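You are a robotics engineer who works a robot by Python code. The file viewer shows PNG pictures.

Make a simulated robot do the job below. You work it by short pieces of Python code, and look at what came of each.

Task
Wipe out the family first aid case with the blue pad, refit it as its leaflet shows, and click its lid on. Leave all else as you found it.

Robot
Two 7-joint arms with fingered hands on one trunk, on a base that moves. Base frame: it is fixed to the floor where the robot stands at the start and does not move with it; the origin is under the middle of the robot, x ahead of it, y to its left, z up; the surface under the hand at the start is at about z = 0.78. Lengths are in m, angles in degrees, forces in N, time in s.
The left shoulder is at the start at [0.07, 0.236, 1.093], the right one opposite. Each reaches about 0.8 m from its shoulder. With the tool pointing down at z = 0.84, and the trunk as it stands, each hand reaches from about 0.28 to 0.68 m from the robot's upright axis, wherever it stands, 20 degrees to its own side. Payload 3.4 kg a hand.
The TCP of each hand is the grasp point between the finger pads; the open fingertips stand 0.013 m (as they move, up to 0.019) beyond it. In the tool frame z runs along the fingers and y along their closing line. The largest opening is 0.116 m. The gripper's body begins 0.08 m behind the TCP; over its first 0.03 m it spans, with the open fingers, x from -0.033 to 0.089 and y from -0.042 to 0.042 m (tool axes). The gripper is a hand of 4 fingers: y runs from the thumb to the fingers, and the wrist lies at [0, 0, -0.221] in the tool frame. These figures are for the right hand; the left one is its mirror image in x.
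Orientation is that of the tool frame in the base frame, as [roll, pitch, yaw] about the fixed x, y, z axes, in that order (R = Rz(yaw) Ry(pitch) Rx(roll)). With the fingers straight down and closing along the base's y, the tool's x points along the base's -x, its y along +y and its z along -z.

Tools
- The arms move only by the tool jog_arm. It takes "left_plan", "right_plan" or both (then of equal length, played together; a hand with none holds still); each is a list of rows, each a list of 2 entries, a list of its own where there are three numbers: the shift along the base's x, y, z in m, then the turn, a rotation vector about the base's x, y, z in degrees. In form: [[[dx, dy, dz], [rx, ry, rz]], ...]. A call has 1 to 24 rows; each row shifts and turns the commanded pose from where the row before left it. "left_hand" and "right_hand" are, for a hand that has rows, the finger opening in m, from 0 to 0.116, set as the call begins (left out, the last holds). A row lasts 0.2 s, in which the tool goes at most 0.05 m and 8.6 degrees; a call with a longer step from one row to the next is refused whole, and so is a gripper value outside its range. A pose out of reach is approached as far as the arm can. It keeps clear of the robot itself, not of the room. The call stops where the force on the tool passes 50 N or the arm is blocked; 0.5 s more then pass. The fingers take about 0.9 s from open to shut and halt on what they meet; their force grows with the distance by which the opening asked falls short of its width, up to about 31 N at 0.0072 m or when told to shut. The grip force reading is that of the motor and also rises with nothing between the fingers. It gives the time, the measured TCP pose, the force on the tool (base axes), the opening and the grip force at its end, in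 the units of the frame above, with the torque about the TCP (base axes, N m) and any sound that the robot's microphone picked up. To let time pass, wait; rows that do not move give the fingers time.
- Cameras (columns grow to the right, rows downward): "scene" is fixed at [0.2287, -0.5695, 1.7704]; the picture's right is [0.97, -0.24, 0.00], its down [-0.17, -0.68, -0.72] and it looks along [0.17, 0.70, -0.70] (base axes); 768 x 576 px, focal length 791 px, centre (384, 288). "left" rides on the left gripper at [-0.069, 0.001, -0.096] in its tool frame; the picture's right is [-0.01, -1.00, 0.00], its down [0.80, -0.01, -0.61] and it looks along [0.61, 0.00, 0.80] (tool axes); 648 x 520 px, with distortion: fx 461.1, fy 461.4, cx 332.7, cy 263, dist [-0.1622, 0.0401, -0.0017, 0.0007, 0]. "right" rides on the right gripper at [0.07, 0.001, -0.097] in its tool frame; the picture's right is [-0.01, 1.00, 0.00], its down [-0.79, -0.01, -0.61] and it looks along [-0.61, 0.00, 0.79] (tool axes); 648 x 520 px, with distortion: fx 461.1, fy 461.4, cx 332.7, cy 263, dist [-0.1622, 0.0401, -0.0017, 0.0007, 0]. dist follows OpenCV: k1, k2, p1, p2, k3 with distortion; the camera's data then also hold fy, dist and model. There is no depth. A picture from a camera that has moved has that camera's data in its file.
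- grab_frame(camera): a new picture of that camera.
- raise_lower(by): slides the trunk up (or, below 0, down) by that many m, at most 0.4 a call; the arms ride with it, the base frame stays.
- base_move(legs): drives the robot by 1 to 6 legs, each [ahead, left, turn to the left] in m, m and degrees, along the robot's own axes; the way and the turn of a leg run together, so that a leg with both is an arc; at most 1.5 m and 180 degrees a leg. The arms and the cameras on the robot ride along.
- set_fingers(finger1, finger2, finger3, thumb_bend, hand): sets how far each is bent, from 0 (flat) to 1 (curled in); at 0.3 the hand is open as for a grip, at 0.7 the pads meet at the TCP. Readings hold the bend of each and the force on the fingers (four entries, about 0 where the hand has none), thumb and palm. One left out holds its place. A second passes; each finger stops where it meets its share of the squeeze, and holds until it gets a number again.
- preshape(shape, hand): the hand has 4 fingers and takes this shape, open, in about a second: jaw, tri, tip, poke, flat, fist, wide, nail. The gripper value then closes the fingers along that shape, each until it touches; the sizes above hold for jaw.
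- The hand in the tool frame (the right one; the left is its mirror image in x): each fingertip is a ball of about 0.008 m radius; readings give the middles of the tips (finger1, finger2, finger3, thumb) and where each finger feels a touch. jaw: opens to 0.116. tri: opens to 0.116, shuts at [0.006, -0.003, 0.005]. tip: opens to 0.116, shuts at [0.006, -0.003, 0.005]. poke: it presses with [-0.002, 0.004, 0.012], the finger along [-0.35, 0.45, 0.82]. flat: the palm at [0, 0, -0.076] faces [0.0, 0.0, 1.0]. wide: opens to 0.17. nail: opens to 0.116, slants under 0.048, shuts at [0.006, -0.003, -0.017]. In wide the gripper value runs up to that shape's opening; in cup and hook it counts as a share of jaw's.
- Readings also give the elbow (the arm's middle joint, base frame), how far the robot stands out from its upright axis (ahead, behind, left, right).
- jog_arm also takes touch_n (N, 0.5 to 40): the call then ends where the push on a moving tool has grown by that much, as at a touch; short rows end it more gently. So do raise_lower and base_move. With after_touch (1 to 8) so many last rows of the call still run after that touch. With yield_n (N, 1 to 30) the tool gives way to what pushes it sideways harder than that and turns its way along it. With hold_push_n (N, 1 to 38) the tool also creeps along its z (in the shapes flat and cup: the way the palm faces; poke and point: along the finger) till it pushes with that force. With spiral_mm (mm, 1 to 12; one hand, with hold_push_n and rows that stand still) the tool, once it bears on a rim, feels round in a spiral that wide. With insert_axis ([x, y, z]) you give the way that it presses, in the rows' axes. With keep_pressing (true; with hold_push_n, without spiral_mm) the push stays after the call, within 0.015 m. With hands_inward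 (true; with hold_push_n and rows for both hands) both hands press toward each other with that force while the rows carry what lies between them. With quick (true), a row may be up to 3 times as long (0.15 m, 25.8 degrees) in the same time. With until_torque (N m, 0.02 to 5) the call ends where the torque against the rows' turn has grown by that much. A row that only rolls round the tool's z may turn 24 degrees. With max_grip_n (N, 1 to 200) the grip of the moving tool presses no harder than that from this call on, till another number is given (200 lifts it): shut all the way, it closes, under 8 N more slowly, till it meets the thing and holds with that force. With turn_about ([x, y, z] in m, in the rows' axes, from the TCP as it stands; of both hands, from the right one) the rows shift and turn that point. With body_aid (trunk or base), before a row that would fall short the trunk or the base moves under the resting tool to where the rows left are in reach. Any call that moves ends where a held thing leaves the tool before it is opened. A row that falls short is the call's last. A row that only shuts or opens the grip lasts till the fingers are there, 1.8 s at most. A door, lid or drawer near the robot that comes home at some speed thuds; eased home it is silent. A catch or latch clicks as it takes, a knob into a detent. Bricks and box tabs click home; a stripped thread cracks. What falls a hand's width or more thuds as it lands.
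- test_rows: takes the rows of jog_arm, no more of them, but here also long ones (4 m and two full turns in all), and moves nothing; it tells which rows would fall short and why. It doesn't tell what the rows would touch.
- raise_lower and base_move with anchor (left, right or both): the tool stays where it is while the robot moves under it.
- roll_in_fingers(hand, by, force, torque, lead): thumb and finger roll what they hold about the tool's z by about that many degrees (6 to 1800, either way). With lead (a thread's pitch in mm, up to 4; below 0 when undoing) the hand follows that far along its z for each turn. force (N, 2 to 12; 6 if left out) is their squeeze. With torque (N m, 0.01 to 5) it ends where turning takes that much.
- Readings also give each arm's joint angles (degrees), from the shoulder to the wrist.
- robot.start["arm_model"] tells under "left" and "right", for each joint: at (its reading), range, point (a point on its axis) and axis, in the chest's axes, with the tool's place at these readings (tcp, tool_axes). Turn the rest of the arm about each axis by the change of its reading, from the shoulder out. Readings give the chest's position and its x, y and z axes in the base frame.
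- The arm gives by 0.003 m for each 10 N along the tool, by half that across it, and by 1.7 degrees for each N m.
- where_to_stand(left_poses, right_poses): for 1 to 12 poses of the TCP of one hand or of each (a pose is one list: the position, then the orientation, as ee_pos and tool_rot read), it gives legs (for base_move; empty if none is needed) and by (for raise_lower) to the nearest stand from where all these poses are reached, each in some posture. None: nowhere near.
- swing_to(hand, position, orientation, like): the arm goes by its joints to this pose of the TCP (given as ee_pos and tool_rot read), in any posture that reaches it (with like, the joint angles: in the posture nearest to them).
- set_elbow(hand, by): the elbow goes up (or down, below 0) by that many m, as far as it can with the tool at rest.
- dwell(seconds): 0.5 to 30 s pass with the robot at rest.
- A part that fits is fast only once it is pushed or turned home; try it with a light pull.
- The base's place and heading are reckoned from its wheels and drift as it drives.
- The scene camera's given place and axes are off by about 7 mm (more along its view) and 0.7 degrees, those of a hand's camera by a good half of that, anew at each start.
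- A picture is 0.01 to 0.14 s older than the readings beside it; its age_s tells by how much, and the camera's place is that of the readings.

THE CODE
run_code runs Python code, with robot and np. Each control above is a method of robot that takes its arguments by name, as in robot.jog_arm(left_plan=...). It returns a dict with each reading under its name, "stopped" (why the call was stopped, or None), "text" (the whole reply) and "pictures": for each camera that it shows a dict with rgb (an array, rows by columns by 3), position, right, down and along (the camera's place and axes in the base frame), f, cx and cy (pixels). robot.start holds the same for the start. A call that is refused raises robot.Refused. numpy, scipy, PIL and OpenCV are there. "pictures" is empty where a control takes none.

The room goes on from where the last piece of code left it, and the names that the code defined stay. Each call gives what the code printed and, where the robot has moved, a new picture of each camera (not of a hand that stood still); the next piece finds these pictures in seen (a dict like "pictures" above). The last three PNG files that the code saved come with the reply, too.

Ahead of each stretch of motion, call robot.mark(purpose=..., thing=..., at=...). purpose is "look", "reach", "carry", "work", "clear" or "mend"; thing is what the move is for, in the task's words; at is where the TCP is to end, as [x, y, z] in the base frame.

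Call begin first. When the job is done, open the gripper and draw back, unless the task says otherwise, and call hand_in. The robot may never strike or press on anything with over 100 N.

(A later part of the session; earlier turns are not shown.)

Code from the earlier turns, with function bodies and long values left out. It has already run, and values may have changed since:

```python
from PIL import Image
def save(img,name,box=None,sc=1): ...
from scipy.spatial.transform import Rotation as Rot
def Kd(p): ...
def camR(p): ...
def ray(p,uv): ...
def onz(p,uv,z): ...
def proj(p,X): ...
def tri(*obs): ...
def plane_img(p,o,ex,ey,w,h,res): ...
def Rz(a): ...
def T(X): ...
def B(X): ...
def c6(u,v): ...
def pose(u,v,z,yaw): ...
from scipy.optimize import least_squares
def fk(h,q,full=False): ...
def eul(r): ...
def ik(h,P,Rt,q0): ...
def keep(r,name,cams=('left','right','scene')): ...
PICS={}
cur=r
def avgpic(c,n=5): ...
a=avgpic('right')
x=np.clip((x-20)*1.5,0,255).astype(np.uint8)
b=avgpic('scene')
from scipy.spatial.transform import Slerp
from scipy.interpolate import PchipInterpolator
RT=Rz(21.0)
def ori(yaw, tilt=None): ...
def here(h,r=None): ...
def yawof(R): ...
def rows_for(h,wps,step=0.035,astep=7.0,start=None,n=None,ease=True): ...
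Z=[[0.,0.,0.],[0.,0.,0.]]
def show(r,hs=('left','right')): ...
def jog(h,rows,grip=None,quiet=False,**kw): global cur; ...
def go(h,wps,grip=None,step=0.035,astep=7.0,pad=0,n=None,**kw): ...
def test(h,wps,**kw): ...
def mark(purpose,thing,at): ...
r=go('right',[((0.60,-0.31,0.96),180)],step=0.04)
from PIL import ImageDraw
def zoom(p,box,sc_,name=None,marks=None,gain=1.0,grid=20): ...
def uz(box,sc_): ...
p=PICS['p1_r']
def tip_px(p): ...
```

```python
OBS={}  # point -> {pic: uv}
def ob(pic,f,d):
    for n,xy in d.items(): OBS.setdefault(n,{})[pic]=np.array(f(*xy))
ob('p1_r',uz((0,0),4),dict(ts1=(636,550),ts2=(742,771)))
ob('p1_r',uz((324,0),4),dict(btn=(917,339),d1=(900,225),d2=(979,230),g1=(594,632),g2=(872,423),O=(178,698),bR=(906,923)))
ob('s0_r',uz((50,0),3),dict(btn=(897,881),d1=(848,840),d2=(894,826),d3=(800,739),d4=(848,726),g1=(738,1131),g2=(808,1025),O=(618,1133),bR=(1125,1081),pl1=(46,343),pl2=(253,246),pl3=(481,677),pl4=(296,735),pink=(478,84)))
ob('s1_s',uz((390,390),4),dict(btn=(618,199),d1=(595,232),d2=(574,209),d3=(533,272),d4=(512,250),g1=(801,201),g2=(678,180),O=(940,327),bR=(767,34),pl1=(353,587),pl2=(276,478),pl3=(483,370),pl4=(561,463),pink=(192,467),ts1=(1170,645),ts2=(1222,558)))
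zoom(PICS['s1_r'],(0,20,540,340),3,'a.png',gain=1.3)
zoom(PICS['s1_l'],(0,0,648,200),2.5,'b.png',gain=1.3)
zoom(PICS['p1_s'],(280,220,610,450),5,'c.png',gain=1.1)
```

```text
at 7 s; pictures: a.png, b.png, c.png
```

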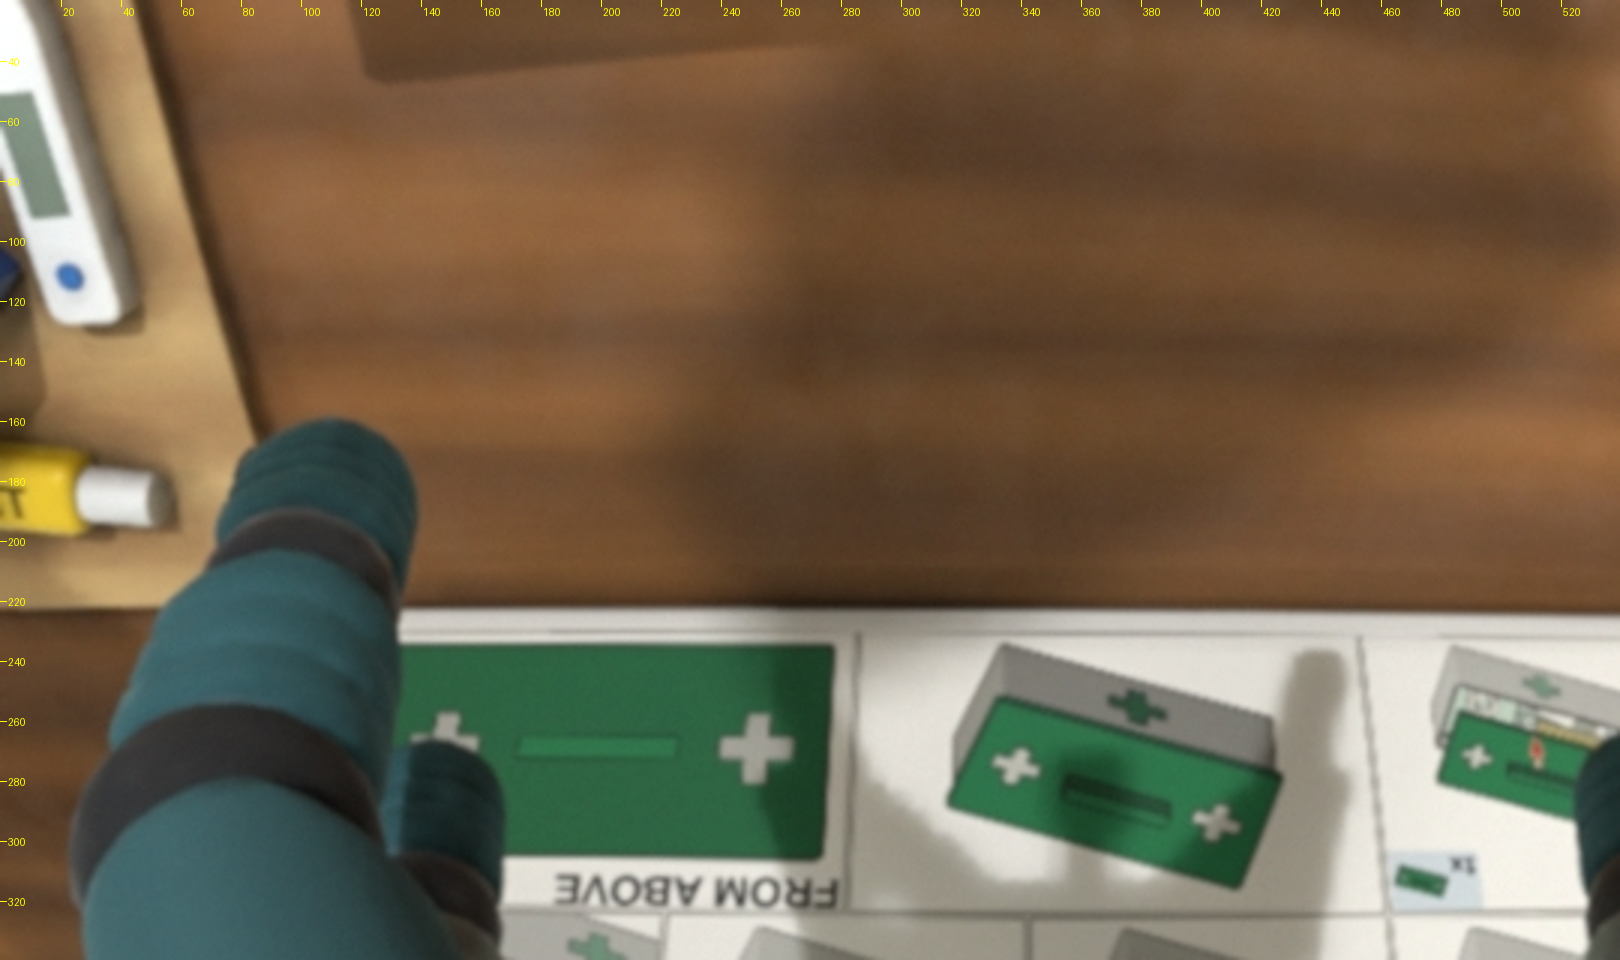

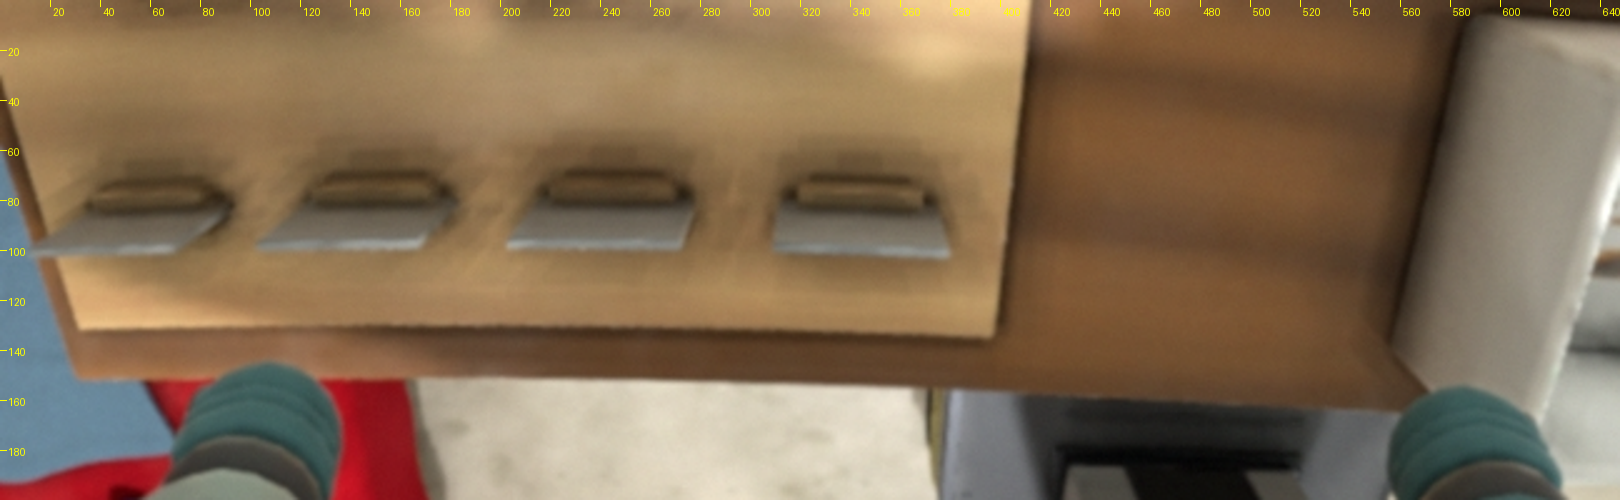

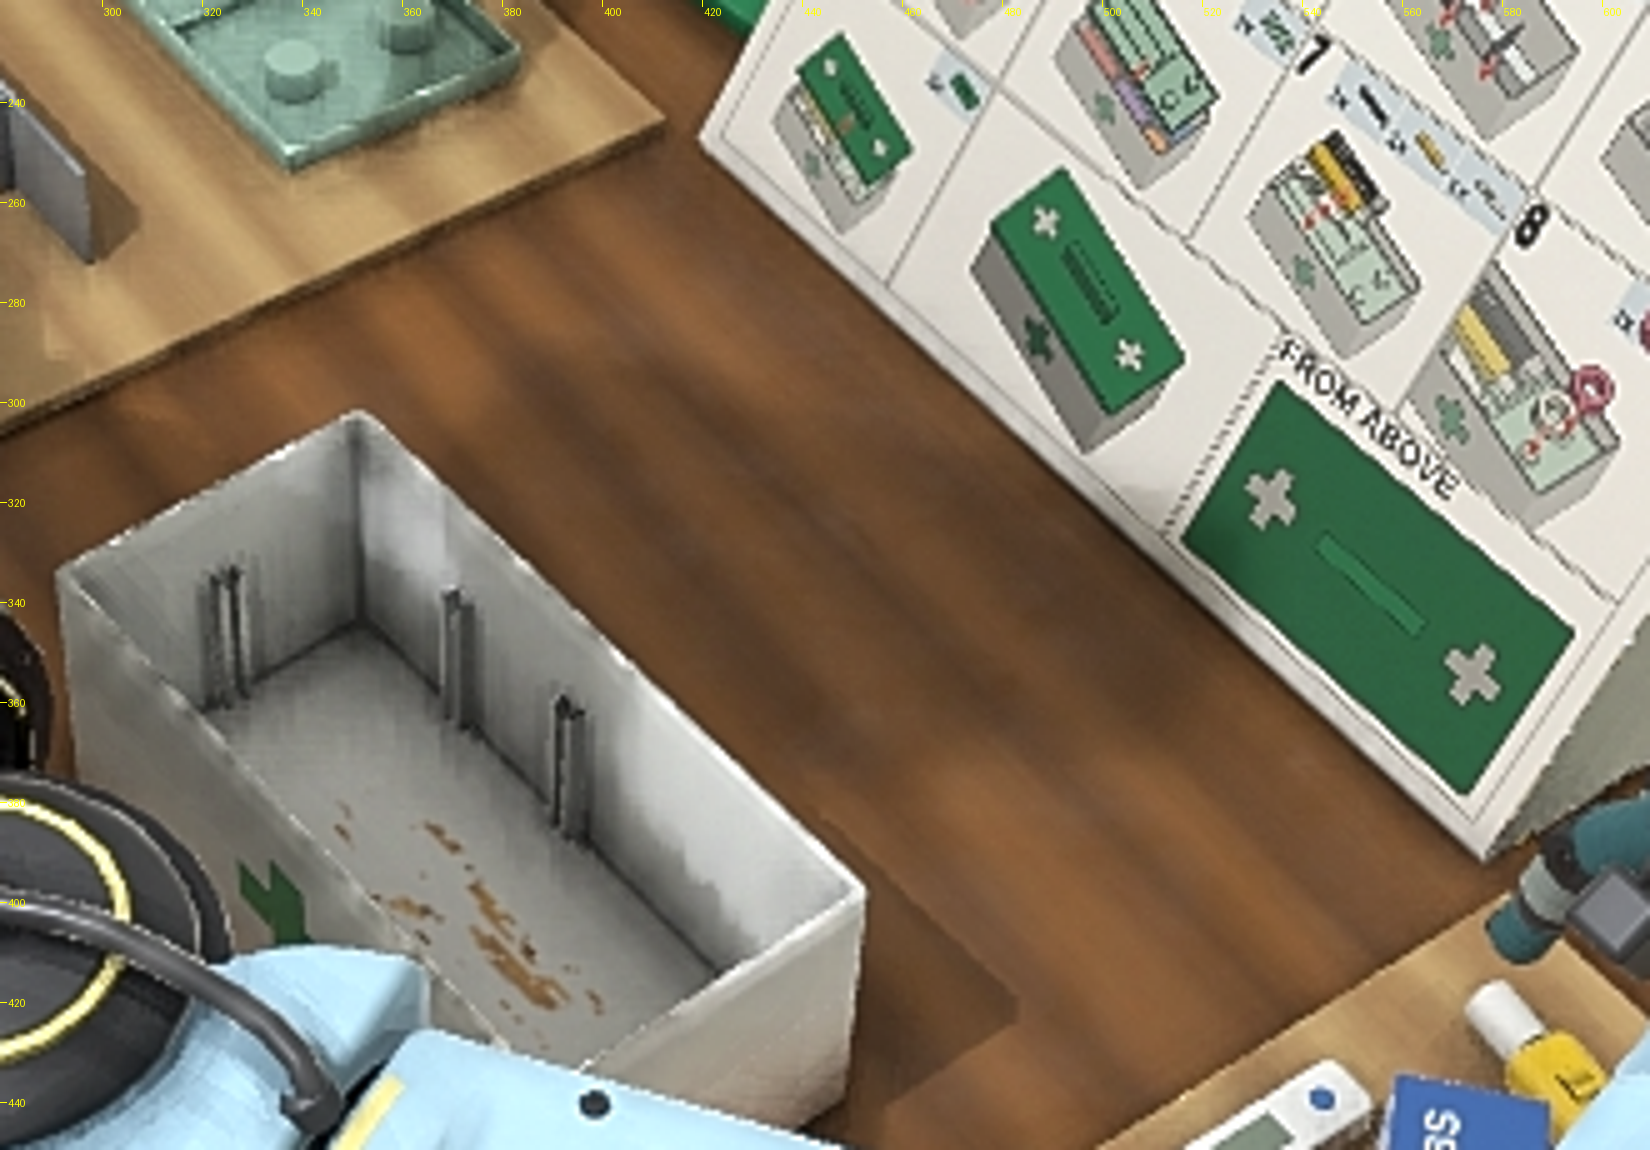

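```python
ob('s1_r',uz((0,20),3),dict(btn=(69,276),d1=(31,219),d2=(70,215),d4=(32,92),lc1=(756,748),lc2=(1016,766),lc3=(1216,823),lc4=(1136,708),lc5=(1477,756),lg1=(835,645),lg2=(822,860)))
ob('p1_s',uz((280,220),5),dict(lc1=(1270,498),lc2=(1130,354),lc3=(1046,220),lc4=(1039,340),lc5=(880,147),lg1=(1182,540),lg2=(1280,379)))
ob('s1_l',uz((0,0),2.5),dict(bL1=(995,338),bL2=(79,329),sd4r=(949,254),sd4l=(774,248),sd3r=(683,247),sd3l=(507,245),sd2l=(257,246),sd1l=(31,251)))
ob('s1_s',uz((180,150),6),dict(sd4l=(420,683),sd3l=(299,535),sd2l=(184,399),sd1l=(76,277),sd4r=(497,768),sd3r=(376,620),bL1=(430,1003)))
OBS['bL2']['s0_s']=np.array(uz((150,130),4)(82,345))
OBS['bL1']['s0_l']=np.array([238.,227.])
STAND={'s0':0}   # picture name -> stand; default is 1
CUR_STAND=1
CAL={'scene':np.zeros(6),'left':np.zeros(6),'right':np.zeros(6)}
DR={0:np.zeros(3),1:np.zeros(3)}
def cal(p,C=None,D=None,e=None):
    C=C or CAL; D=D or DR
    x=C[p['cam']]+(0 if e is None else e); R=camR(p); pos=np.array(p['position'])+R.T@x[:3]*1e-3
    R=Rot.from_rotvec(np.radians(x[3:])).as_matrix()@R
    if p['cam']!='scene':
        d=D[STAND.get(p['name'],1)]; Q=Rz(d[2]); pos=Q@pos+np.r_[d[:2]*1e-3,0]; R=R@Q.T
    q=dict(p); pos=T(pos); R=R@RT
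    q.update(position=pos,right=R[0],down=R[1],along=R[2]); return q     # calibrated, in table axes
PTS={}
def ba(verbose=True,zprior={}):
    names=[n for n in OBS if len(OBS[n])>=2]
    pics=sorted({k for n in names for k in OBS[n]}); hp=[k for k in pics if not k.endswith('_s')]
    stands=[k for k in DR if k!=1]
    X0=np.array([tri(*[(cal(PICS[k]),uv) for k,uv in OBS[n].items()])[0] for n in names])
    idx={k:[i for i,n in enumerate(names) if k in OBS[n]] for k in pics}
    uvs={k:np.array([OBS[names[i]][k] for i in idx[k]]) for k in pics}
    def unpack(x):
        C={'scene':x[:6],'left':x[6:12],'right':x[12:18]}; o=18
        D={1:np.zeros(3)}
        for k in stands: D[k]=x[o:o+3]; o+=3
        E={}
        for k in hp: E[k]=x[o:o+6]; o+=6
        return C,D,E,x[o:].reshape(-1,3)*1e-3
    def f(x,det=False):
        C,D,E,X=unpack(x); out=[];dd={}
        for k in pics:
            e=(proj(cal(PICS[k],C,D,E.get(k)),X[idx[k]])-uvs[k]); dd[k]=e
            out.append(e.ravel()/(0.4 if k.endswith('_s') else 0.6))
        out+= [C['scene']/[12,12,15,1,1,1],C['left']/[4,4,5,.5,.5,.5],C['right']/[4,4,5,.5,.5,.5]]+[D[k]/[10,10,1.5] for k in stands]+[E[k]/[.3,.3,.3,.08,.08,.08] for k in hp]
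        out+=[np.array([(X[names.index(n),2]-z)/sg for n,(z,sg) in zprior.items() if n in names])]
        return dd if det else np.concatenate(out)
    x0=np.r_[CAL['scene'],CAL['left'],CAL['right'],np.concatenate([DR[k] for k in stands]),np.zeros(6*len(hp)),X0.ravel()*1e3]
    r=least_squares(f,x0,loss='soft_l1',f_scale=2.0,x_scale='jac',max_nfev=30)
    C,D,E,X=unpack(r.x); CAL.update(C); DR.update(D); PTS.update(dict(zip(names,X)))
    global EP; EP=E
    sd=np.sqrt(np.diag(np.linalg.inv(r.jac.T@r.jac)))
    if verbose:
        for i,c in enumerate(('scene','left','right')): print(c,CAL[c].round(2),'sd',sd[6*i:6*i+6].round(2))
        print(DR)
        for k,e in f(r.x,True).items():
            print(k,'rms %.2f'%np.sqrt((e**2).mean()),[(names[i],ee.round(1).tolist()) for i,ee in zip(idx[k],e) if np.abs(ee).max()>1.5], E[k].round(2) if k in E else '')
ba()
for n,X in PTS.items(): print(n,X)
```

```text
scene [ 0.14 -1.    2.55  0.16  0.05  0.69] sd [6.98 6.34 5.39 0.26 0.31 0.22]
left [-0.54  1.5  -5.86 -0.28 -0.06  0.15] sd [3.66 3.56 4.24 0.46 0.4  0.4 ]
right [-0.72 -3.17  3.34 -0.36  0.04 -0.35] sd [3.49 3.63 4.01 0.3  0.21 0.16]
{0: array([-1.4909,  3.9928, -0.0555]), 1: array([0., 0., 0.])}
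p1_r rms 0.15 [] [-0.01 -0.    0.02 -0.01  0.01  0.03]
p1_s rms 0.06 [] 
s0_l rms 0.16 [] [-0.05  0.05 -0.01  0.02  0.02  0.01]
s0_r rms 0.20 [] [-0.04  0.05 -0.    0.02  0.01 -0.  ]
s0_s rms 0.06 [] 
s1_l rms 0.27 [] [ 0.05 -0.04 -0.01 -0.03 -0.02 -0.  ]
s1_r rms 0.15 [] [ 0.05 -0.06 -0.   -0.02 -0.02 -0.04]
s1_s rms 0.25 [] 
ts1 [ 0.6291 -0.4195  0.7925]
ts2 [ 0.6659 -0.4089  0.7958]
btn [ 0.5996 -0.1846  0.79  ]
d1 [ 0.5835 -0.1907  0.7895]
d2 [ 0.5834 -0.1788  0.7898]
g1 [ 0.6295 -0.2391  0.829 ]
g2 [ 0.5996 -0.2075  0.83  ]
O [ 0.656  -0.2918  0.7941]
bR [ 0.7103 -0.153   0.7762]
d3 [ 0.5527 -0.1904  0.7884]
d4 [ 0.5524 -0.1789  0.7895]
pl1 [ 0.403  -0.2653  0.829 ]
pl2 [ 0.4051 -0.2212  0.831 ]
pl3 [ 0.4903 -0.2282  0.8301]
pl4 [ 0.4878 -0.2698  0.8303]
pink [ 0.4004 -0.1865  0.7937]
lc1 [ 0.7352 -0.0063  0.8137]
lc2 [0.7372 0.0686 0.8184]
lc3 [0.7444 0.1248 0.8343]
lc4 [0.728  0.1036 0.8021]
lc5 [0.7334 0.2029 0.8167]
lg1 [0.7194 0.0146 0.7836]
lg2 [0.7527 0.0146 0.8422]
bL1 [0.3562 0.2853 0.7867]
bL2 [0.3527 0.6197 0.7839]
sd4r [0.3995 0.3104 0.8364]
sd4l [0.3982 0.3608 0.8317]
sd3r [0.3989 0.3872 0.8362]
sd3l [0.3979 0.4394 0.8327]
sd2l [0.3977 0.5173 0.8325]
sd1l [0.3969 0.596  0.8298]
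at 7 s; pictures: none, as the robot has not moved
```

```python
def C_(k): return cal(PICS[k],e=EP.get(k))
def t3(*obs): return tri(*[(C_(k),np.array(uv,float)) for k,uv in obs])
def boxlines(c,yaw,L,W,z0,z1):
    Q=Rz(yaw); cs=[np.r_[c[:2],0]+Q@np.array([a*L/2,b*W/2,0]) for a,b in((1,1),(1,-1),(-1,-1),(-1,1),(1,1))]
    out=[]
    def seg(a,b): return np.linspace(a,b,8)
    for z in (z0,z1):
        for a,b in zip(cs[:-1],cs[1:]): out.append(seg(a+[0,0,z],b+[0,0,z]))
    for a in cs[:4]: out.append(seg(a+[0,0,z0],a+[0,0,z1]))
    return out
def circ(c,r,z): 
    a=np.linspace(0,2*np.pi,40); return np.c_[c[0]+r*np.cos(a),c[1]+r*np.sin(a),np.full(40,z)]
def over(k,lines,box,sc_,name=None,gain=1.2):
    p=C_(k); return zoom(PICS[k],box,sc_,name,marks=[proj(p,l) for l in lines],gain=gain)
def side(ims,name):
    W=sum(i.width for i in ims); H=max(i.height for i in ims); o=Image.new('RGB',(W,H)); x=0
    for i in ims: o.paste(i,(x,0)); x+=i.width
    o.save(name)
X,e=t3(('p1_r',uz((0,0),4)(948,935)),('s1_s',uz((390,390),4)(1156,378))); print(X,e)
pad=X.copy()
ls=boxlines(X,2,.046,.026,.792,X[2])+boxlines(X,2,.054,.036,.778,.792)
side([over('p1_r',ls,(180,110,320,290),5),over('s1_s',ls,(630,460,720,540),10)],'a.png')
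```

```text
[ 0.6614 -0.3648  0.8524] [array([-0.1,  1. ]), array([-0.3,  0.3])]
at 7 s; pictures: a.png
```

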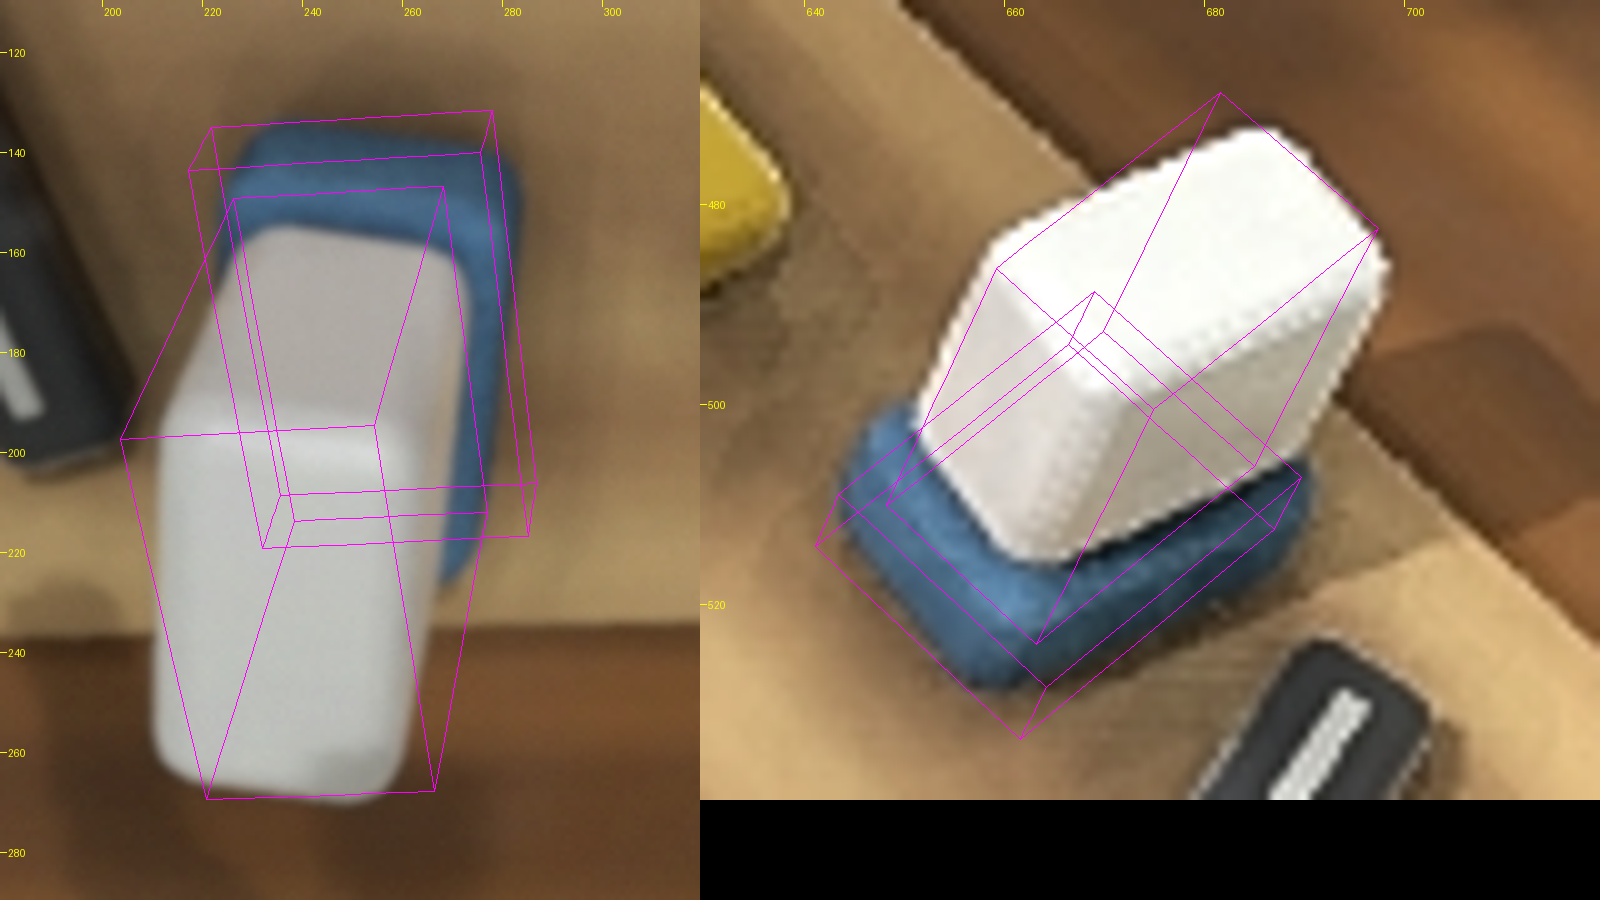

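```python
X=np.array([0.6622,-0.3648,0.8524])
ls=boxlines(X,-9.5,.046,.026,.794,X[2])+boxlines(X,-9.5,.056,.036,.778,.794)
side([over('p1_r',ls,(180,110,320,290),5),over('s1_s',ls,(630,460,720,540),10)],'a.png')
def ortho(k,z,u0,u1,v0,v1,res=0.0003,gain=1.2):
    p=C_(k) if isinstance(k,str) else k
    im=plane_img(p,[u1,v1,z],[0,-1,0],[-1,0,0],v1-v0,u1-u0,res)
    im=Image.fromarray(np.clip(im*float(gain),0,255).astype(np.uint8)); d=ImageDraw.Draw(im)
    for v in np.arange(np.ceil(v0/.02)*.02,v1,.02):
        x=(v1-v)/res; d.line([(x,0),(x,8)],fill=(255,0,0)); d.text((x+2,8),'%.2f'%v,fill=(255,0,0))
    for u in np.arange(np.ceil(u0/.02)*.02,u1,.02):
        y=(u1-u)/res; d.line([(0,y),(8,y)],fill=(255,0,0)); d.text((10,y-5),'%.2f'%u,fill=(255,0,0))
    return im
def stack(ims,name):
    W=max(i.width for i in ims); H=sum(i.height for i in ims); o=Image.new('RGB',(W,H)); y=0
    for i in ims: o.paste(i,(0,y)); y+=i.height
    o.save(name)
stack([ortho('s0_s',.784,.35,.51,-.12,.16),ortho('s0_l',.784,.35,.51,-.12,.16)],'b.png')
zz=uz((280,220),5)
for n,xy in dict(FL=(55,572),BL=(358,406),BR=(868,888)).items(): print(n,onz(C_('p1_s'),zz(*xy),.88))
print('FR',onz(C_('s0_s'),c6(655,903),.88))
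print(t3(('p1_s',zz(55,572)),('s0_l',(446,237))),t3(('p1_s',zz(358,406)),('s0_l',(370,33))),t3(('p1_s',zz(868,888)),('s0_r',(463,183))))
```

```text
FL [0.3569 0.1343 0.88  ]
BL [0.4715 0.1429 0.88  ]
BR [ 0.4877 -0.0988  0.88  ]
FR [ 0.3711 -0.1076  0.88  ]
(array([0.3575, 0.138 , 0.877 ]), [array([-0.7, -0.4]), array([ 1.1, -1.9])]) (array([0.4725, 0.1458, 0.8772]), [array([-0.4, -0.1]), array([ 0.5, -1.4])]) (array([ 0.4926, -0.094 ,  0.8719]), [array([ 0.2, -0.3]), array([-0.4, -1. ])])
at 7 s; pictures: a.png, b.png
```

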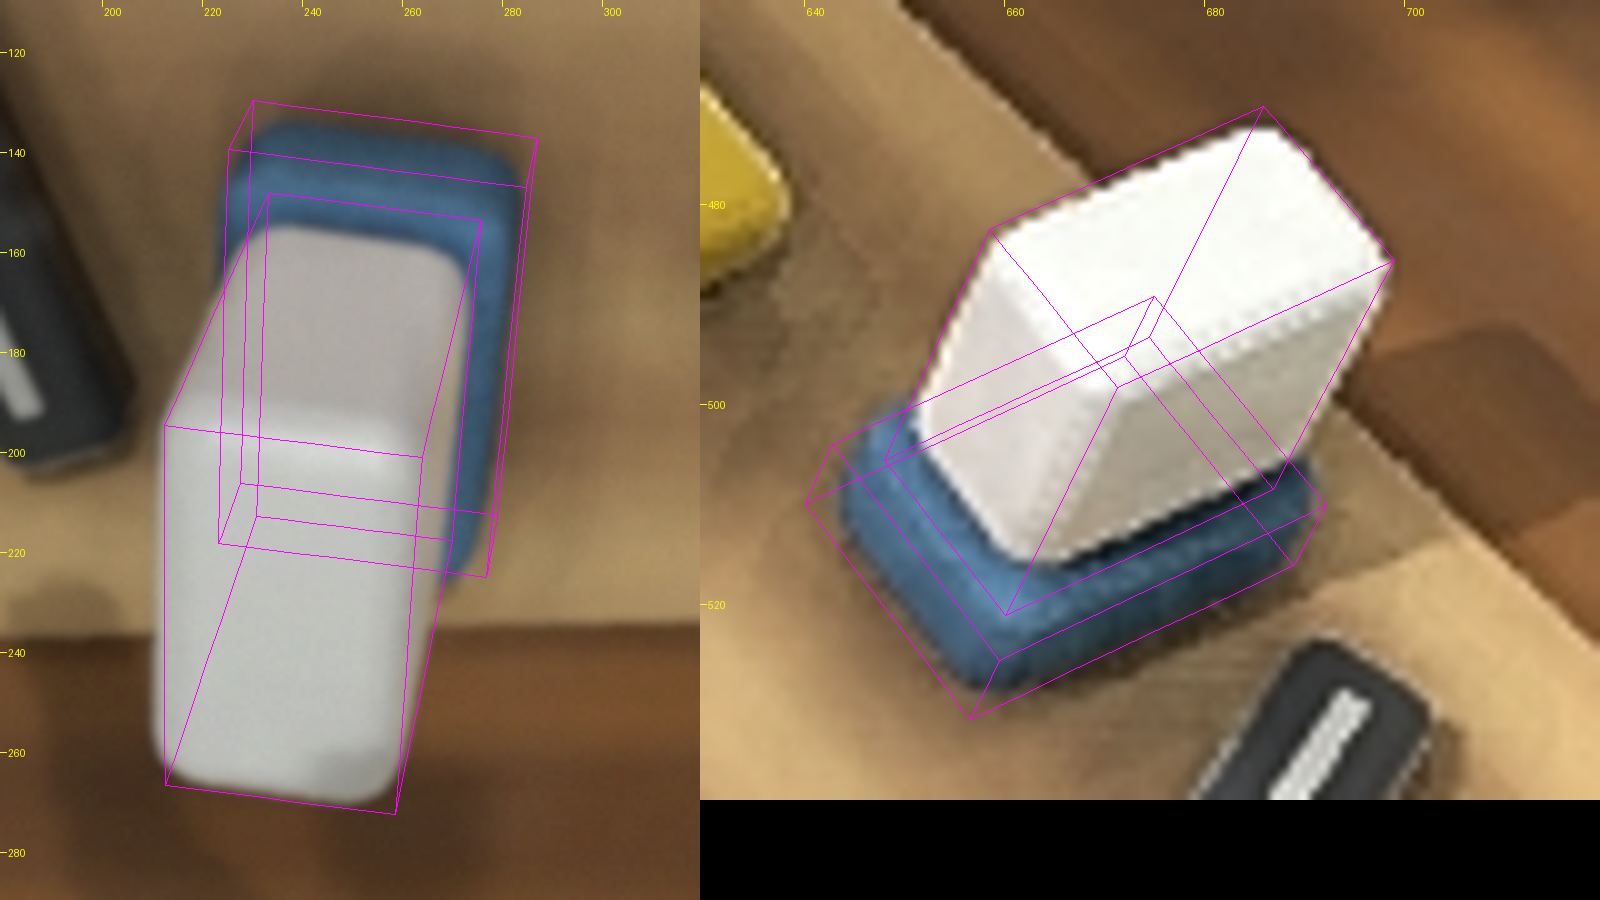

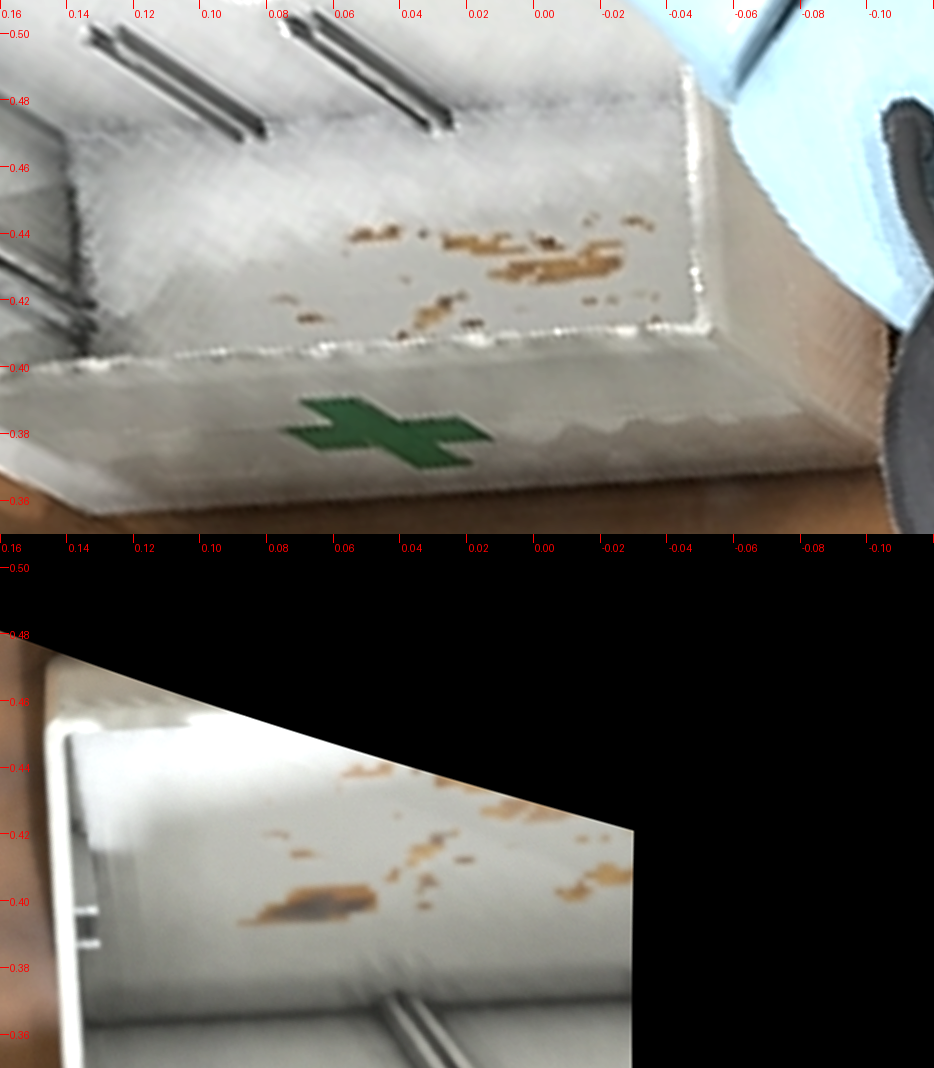

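```python
r=go('right',[((0.662,-0.365,0.878),170.5)],grip=0.06,step=0.03)
k=keep(r,'p2')
ls=boxlines(X,-9.5,.046,.026,.794,X[2])+boxlines(X,-9.5,.056,.036,.778,.794)
print(r['right_fingertips'])
p=C_('p2_r'); pp,R=here('right')
over('p2_r',ls+[np.array([q,q+[0,0,-.001]]) for q in pp+np.array(r['right_fingertips'])@R.T],(0,0,648,400),2.5,'a.png')
zoom(PICS['p2_s'],(600,330,768,560),5,'b.png')
```

```text
t 8.1 stopped: None
right pos [ 0.6609 -0.3649  0.8785] yaw 170.4 z-axis [-0.0029  0.004  -1.    ] F [ 0.1 -0.1 -0.2] M [-0.01 -0.01  0.02] gap 0.0531 grip 0.0 [0.0, 0.0, 0.1, 0.0, 0.1, 0.0] q [82.1, 51.3, -90.9, 62.7, -90.9, 81.5, 112.7]
  | right joints allow a turn about the tool's z of: [60.0, -280.0]
[[0.0189, 0.0344, 0.005], [-0.019, 0.0338, 0.0053], [-0.0194, -0.0336, 0.0049], [0.0189, -0.0345, 0.0049]]
at 8 s; pictures: scene, right, a.png, b.png
```

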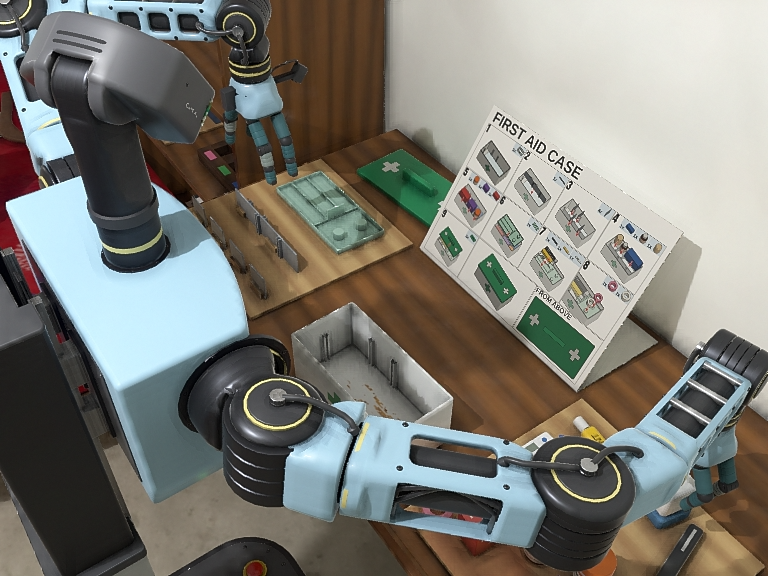

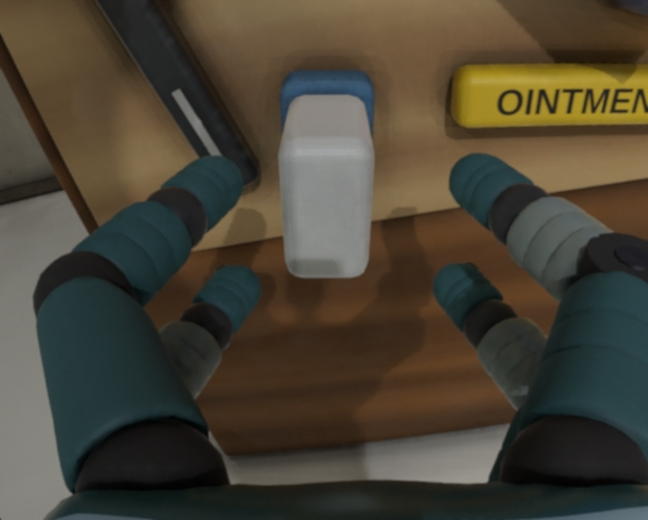

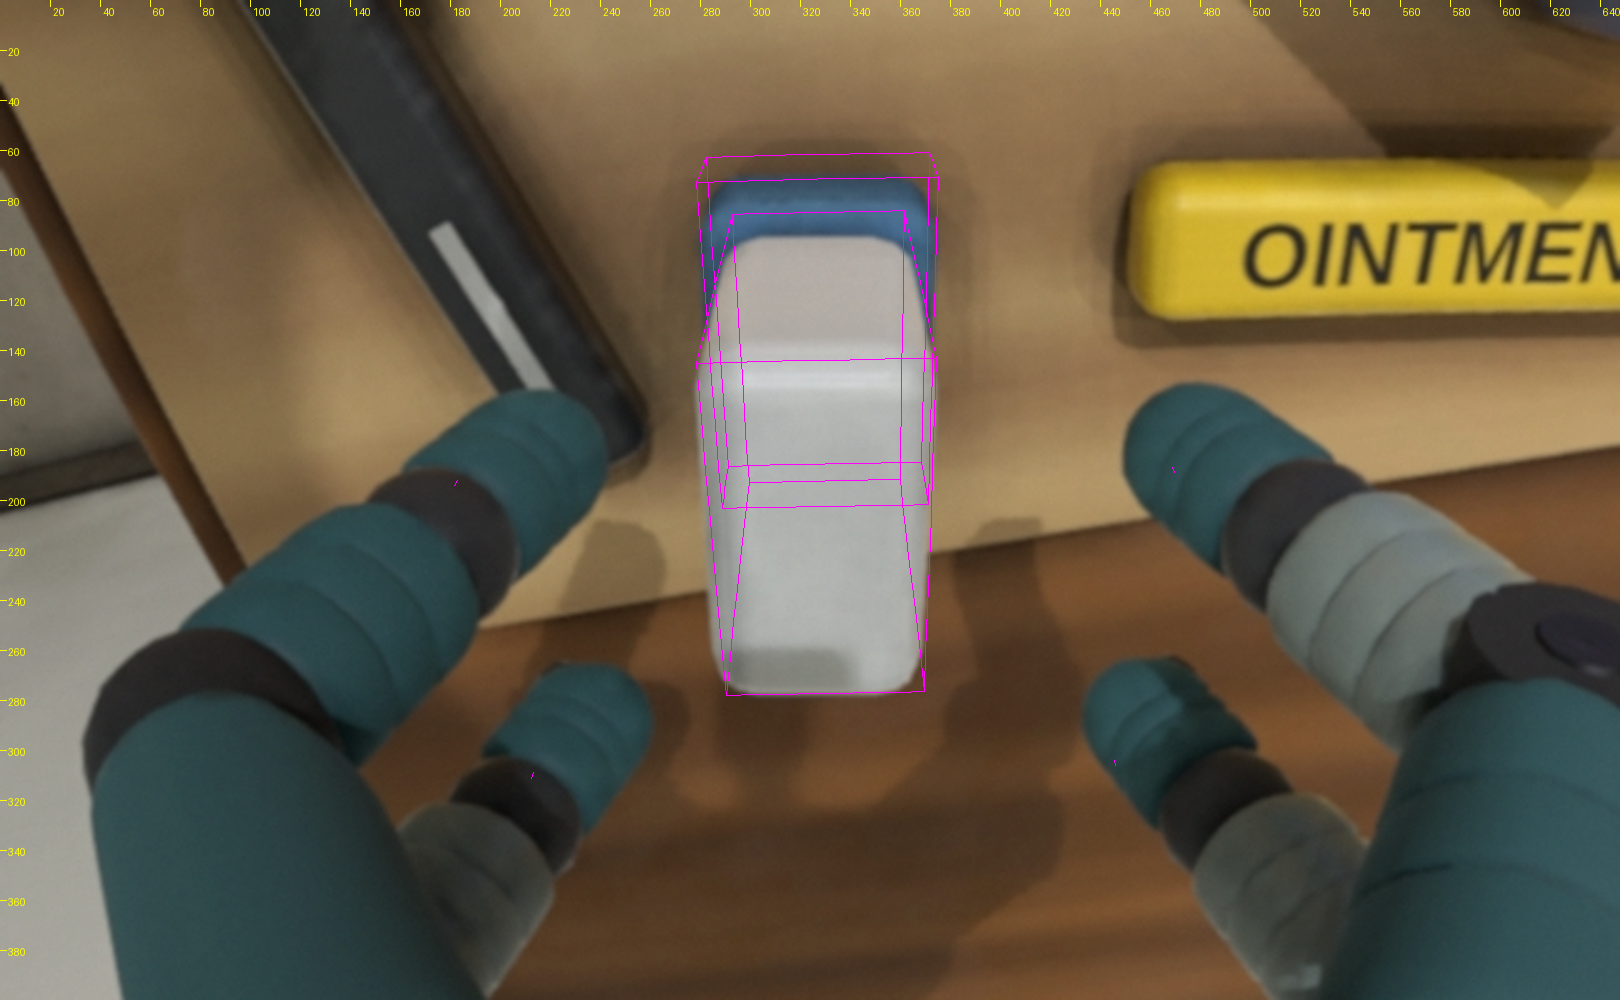

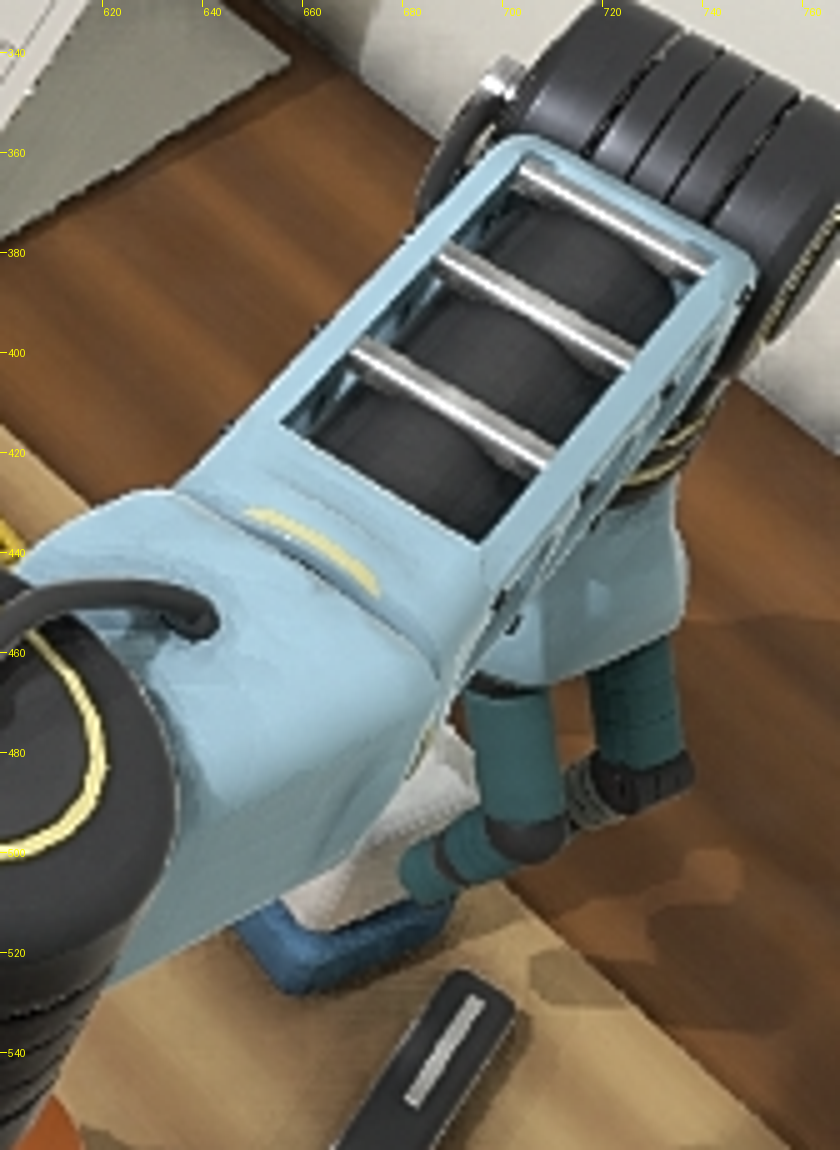

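```python
z2=uz((0,0),2.5)
ob('p2_r',z2,dict(ts1=(440,228),O=(1277,255)))
TIPO=[]  # (pic, hand pic holding the pose, tip index, uv)
def tipob(pic,hp,d,f):
    for i,xy in d.items(): TIPO.append((pic,hp,i,np.array(f(*xy))))
tipob('p2_r','p2_r',{0:(1190,450),1:(1142,716),2:(595,722),3:(540,456)},z2)
tipob('p1_r','p1_r',{2:(578,1162),3:(442,750)},uz((0,0),4))
tipob('p1_r','p1_r',{0:(1036,732),1:(898,1143)},uz((324,0),4))
tipob('s1_l','s1_l',{0:(270,433),3:(1460,458)},z2)
tipob('p2_s','p2_r',{3:(428,874)},uz((600,330),5))
tipob('s0_s','s0_l',{2:(688,612),3:(787,597)},uz((150,130),4))
tipob('s1_s','s1_l',{2:(550,175),3:(675,128)},uz((180,150),6))
tipob('s1_s','s1_r',{0:(1290,425)},uz((180,150),6))
VT=np.array([3.,0.])
def ba(verbose=True,zprior={}):
    names=[n for n in OBS if len(OBS[n])>=2]
    pics=sorted({k for n in names for k in OBS[n]}); hp=[k for k in pics if not k.endswith('_s')]
    stands=[k for k in DR if k!=1]
    X0=np.array([tri(*[(cal(PICS[k]),uv) for k,uv in OBS[n].items()])[0] for n in names])
    idx={k:[i for i,n in enumerate(names) if k in OBS[n]] for k in pics}
    uvs={k:np.array([OBS[names[i]][k] for i in idx[k]]) for k in pics}
    def unpack(x):
        C={'scene':x[:6],'left':x[6:12],'right':x[12:18]}; vt=x[18:20]; o=20
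        D={1:np.zeros(3)}
        for k in stands: D[k]=x[o:o+3]; o+=3
        E={}
        for k in hp: E[k]=x[o:o+6]; o+=6
        return C,vt,D,E,x[o:].reshape(-1,3)*1e-3
    def f(x,det=False):
        C,vt,D,E,X=unpack(x); out=[];dd={}
        for k in pics:
            e=(proj(cal(PICS[k],C,D,E.get(k)),X[idx[k]])-uvs[k]); dd[k]=e
            out.append(e.ravel()/(0.4 if k.endswith('_s') else 0.6))
        te=[]
        for pic,h,i,uv in TIPO:
            q=PICS[h]; t=q['tips'][i].copy(); t[1]-=np.sign(t[1])*vt[0]*1e-3; t[2]+=vt[1]*1e-3
            W=q['ee']+eul(q['rot'])@t; d=D[STAND.get(q['name'],1)]; W=T(Rz(d[2])@W+np.r_[d[:2]*1e-3,0])
            e=proj(cal(PICS[pic],C,D),W)-uv; te.append(e); out.append(e/(1.0 if pic.endswith('_s') else 2.5))
        out+= [C['scene']/[12,12,15,1,1,1],C['left']/[4,4,5,.5,.5,.5],C['right']/[4,4,5,.5,.5,.5],vt/4]+[D[k]/[10,10,1.5] for k in stands]+[E[k]/[.3,.3,.3,.08,.08,.08] for k in hp]
        out+=[np.array([(X[names.index(n),2]-z)/sg for n,(z,sg) in zprior.items() if n in names])]
        return (dd,te) if det else np.concatenate(out)
    x0=np.r_[CAL['scene'],CAL['left'],CAL['right'],VT,np.concatenate([DR[k] for k in stands]),np.zeros(6*len(hp)),X0.ravel()*1e3]
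    r=least_squares(f,x0,loss='soft_l1',f_scale=2.0,x_scale='jac',max_nfev=25)
    C,vt,D,E,X=unpack(r.x); CAL.update(C); DR.update(D); PTS.update(dict(zip(names,X))); VT[:]=vt
    global EP; EP=E
    sd=np.sqrt(np.diag(np.linalg.inv(r.jac.T@r.jac)))
    if verbose:
        for i,c in enumerate(('scene','left','right')): print(c,CAL[c].round(2),'sd',sd[6*i:6*i+6].round(2))
        print(DR,'vt',vt); dd,te=f(r.x,True)
        for k,e in dd.items():
            print(k,'rms %.2f'%np.sqrt((e**2).mean()),[(names[i],ee.round(1).tolist()) for i,ee in zip(idx[k],e) if np.abs(ee).max()>1.5], E[k].round(2) if k in E else '')
        print('tips',[(t[0],e.round(1).tolist()) for t,e in zip(TIPO,te)])
ba()
X,e=t3(('p1_r',uz((0,0),4)(948,935)),('s1_s',uz((390,390),4)(1156,378)),('p2_r',(326.5,214))); print(X,e)
print({n:PTS[n] for n in ('bR','bL1','bL2','btn','pink')})
def toolpt(k,uv,x):
    p=cal(PICS[k]); q=PICS[k]; R=RT.T@eul(q['rot']); o=R.T@(p['position']-T(q['ee'])); v=R.T@ray(p,uv)[0]
    return o+v*(x-o[0])/v[0]
for k,l in (('p2_r',[(85,292),(178,213),(216,182),(620,262),(520,210),(150,480)]),('p1_r',[(77,297),(100,218),(108,187)])):
    for uv in l: print(k,uv,toolpt(k,uv,.019))
```

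```text
scene [-3.24  3.95 -5.96 -0.14 -0.08  0.93] sd [4.9  4.77 2.72 0.21 0.23 0.1 ]
left [ -5.    -2.11 -10.09   0.36  -0.25   0.45] sd [1.18 1.98 2.6  0.33 0.38 0.27]
right [-6.   -1.67 -6.01 -0.15 -0.11 -0.39] sd [0.53 1.87 2.51 0.2  0.16 0.12]
{0: array([0.4136, 1.6936, 0.081 ]), 1: array([0., 0., 0.])} vt [-0.2171  4.5066]
p1_r rms 0.19 [] [ 0.14  0.09  0.05  0.03 -0.03  0.01]
p1_s rms 0.06 [] 
p2_r rms 0.15 [] [-0.15 -0.02  0.01 -0.    0.03  0.03]
s0_l rms 0.31 [] [-0.05  0.12 -0.    0.06  0.02  0.01]
s0_r rms 0.21 [] [-0.01  0.    0.01  0.   -0.01 -0.02]
s0_s rms 0.14 [] 
s1_l rms 0.32 [] [ 0.01 -0.04  0.03 -0.03 -0.02 -0.02]
s1_r rms 0.16 [] [ 0.01 -0.09 -0.06 -0.04  0.01 -0.05]
s1_s rms 0.29 [] 
tips [('p2_r', [-1.8, -0.3]), ('p2_r', [-4.5, 1.0]), ('p2_r', [-0.5, 3.8]), ('p2_r', [-1.4, 1.3]), ('p1_r', [0.1, -0.2]), ('p1_r', [3.0, -1.1]), ('p1_r', [1.6, -3.2]), ('p1_r', [3.6, -0.5]), ('s1_l', [-0.6, 0.6]), ('s1_l', [1.0, -2.7]), ('p2_s', [0.2, 0.1]), ('s0_s', [-1.4, 0.1]), ('s0_s', [-0.4, -0.7]), ('s1_s', [-0.2, 0.7]), ('s1_s', [0.4, -0.4]), ('s1_s', [-0.7, 0.1])]
[ 0.6562 -0.369   0.8627] [array([-0.8,  0.1]), array([-0.5,  0.4]), array([1.6, 2.8])]
{'bR': array([ 0.7072, -0.1567,  0.7854]), 'bL1': array([0.3561, 0.2884, 0.7854]), 'bL2': array([0.3515, 0.6247, 0.7846]), 'btn': array([ 0.5962, -0.1886,  0.7989]), 'pink': array([ 0.3969, -0.1912,  0.8022])}
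p2_r (85, 292) [ 0.019  -0.052  -0.0347]
p2_r (178, 213) [ 0.019  -0.0406 -0.0057]
p2_r (216, 182) [ 0.019  -0.0344  0.01  ]
p2_r (620, 262) [ 0.019   0.0572 -0.0278]
p2_r (520, 210) [ 0.019   0.0419 -0.0066]
p2_r (150, 480) [ 0.019  -0.0274 -0.0723]
p1_r (77, 297) [ 0.019  -0.0553 -0.0373]
p1_r (100, 218) [ 0.019  -0.0627 -0.0076]
p1_r (108, 187) [ 0.019  -0.0673  0.0089]
at 8 s; pictures: none, as the robot has not moved
```

```python
PAD=np.array([0.657,-0.369,0.845]); PADYAW=170.5
r=go('right',[(PAD+[0,0,.02],PADYAW),(PAD,PADYAW)],step=0.015)
r=jog('right',[Z],grip=0.0)
print(r['right_fingertips'])
k=keep(r,'p3')
PADGRIP=here('right')
```

```text
t 9.3 stopped: None
right pos [ 0.6582 -0.3678  0.8438] yaw 170.4 z-axis [ 0.0052 -0.0009 -1.    ] F [-0.7 -0.9 -0.1] M [-0.01  0.01 -0.03] gap 0.0602 grip 0.0 [0.0, 0.1, 0.1, 0.1, 0.1, 0.0] q [78.6, 51.3, -91.5, 62.1, -91.7, 77.0, 112.4]
  | right joints allow a turn about the tool's z of: [60.0, -280.0]
t 11.5 stopped: None
right pos [ 0.6582 -0.3679  0.8438] yaw 170.2 z-axis [ 0.0052 -0.0009 -1.    ] F [ 0.4 -0.   0.2] M [ 0.    0.   -0.03] gap 0.0237 grip 30.6 [29.3, 28.8, 27.9, 0.0, 30.2, 0.0] q [78.5, 51.3, -91.5, 62.2, -91.7, 77.0, 112.4]
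  | right joints allow a turn about the tool's z of: [60.0, -280.0]
[[0.0186, 0.0191, 0.0053], [-0.0189, 0.0181, 0.0039], [-0.0184, -0.0182, 0.0034], [0.0193, -0.018, 0.003]]
at 12 s; pictures: scene, right
```

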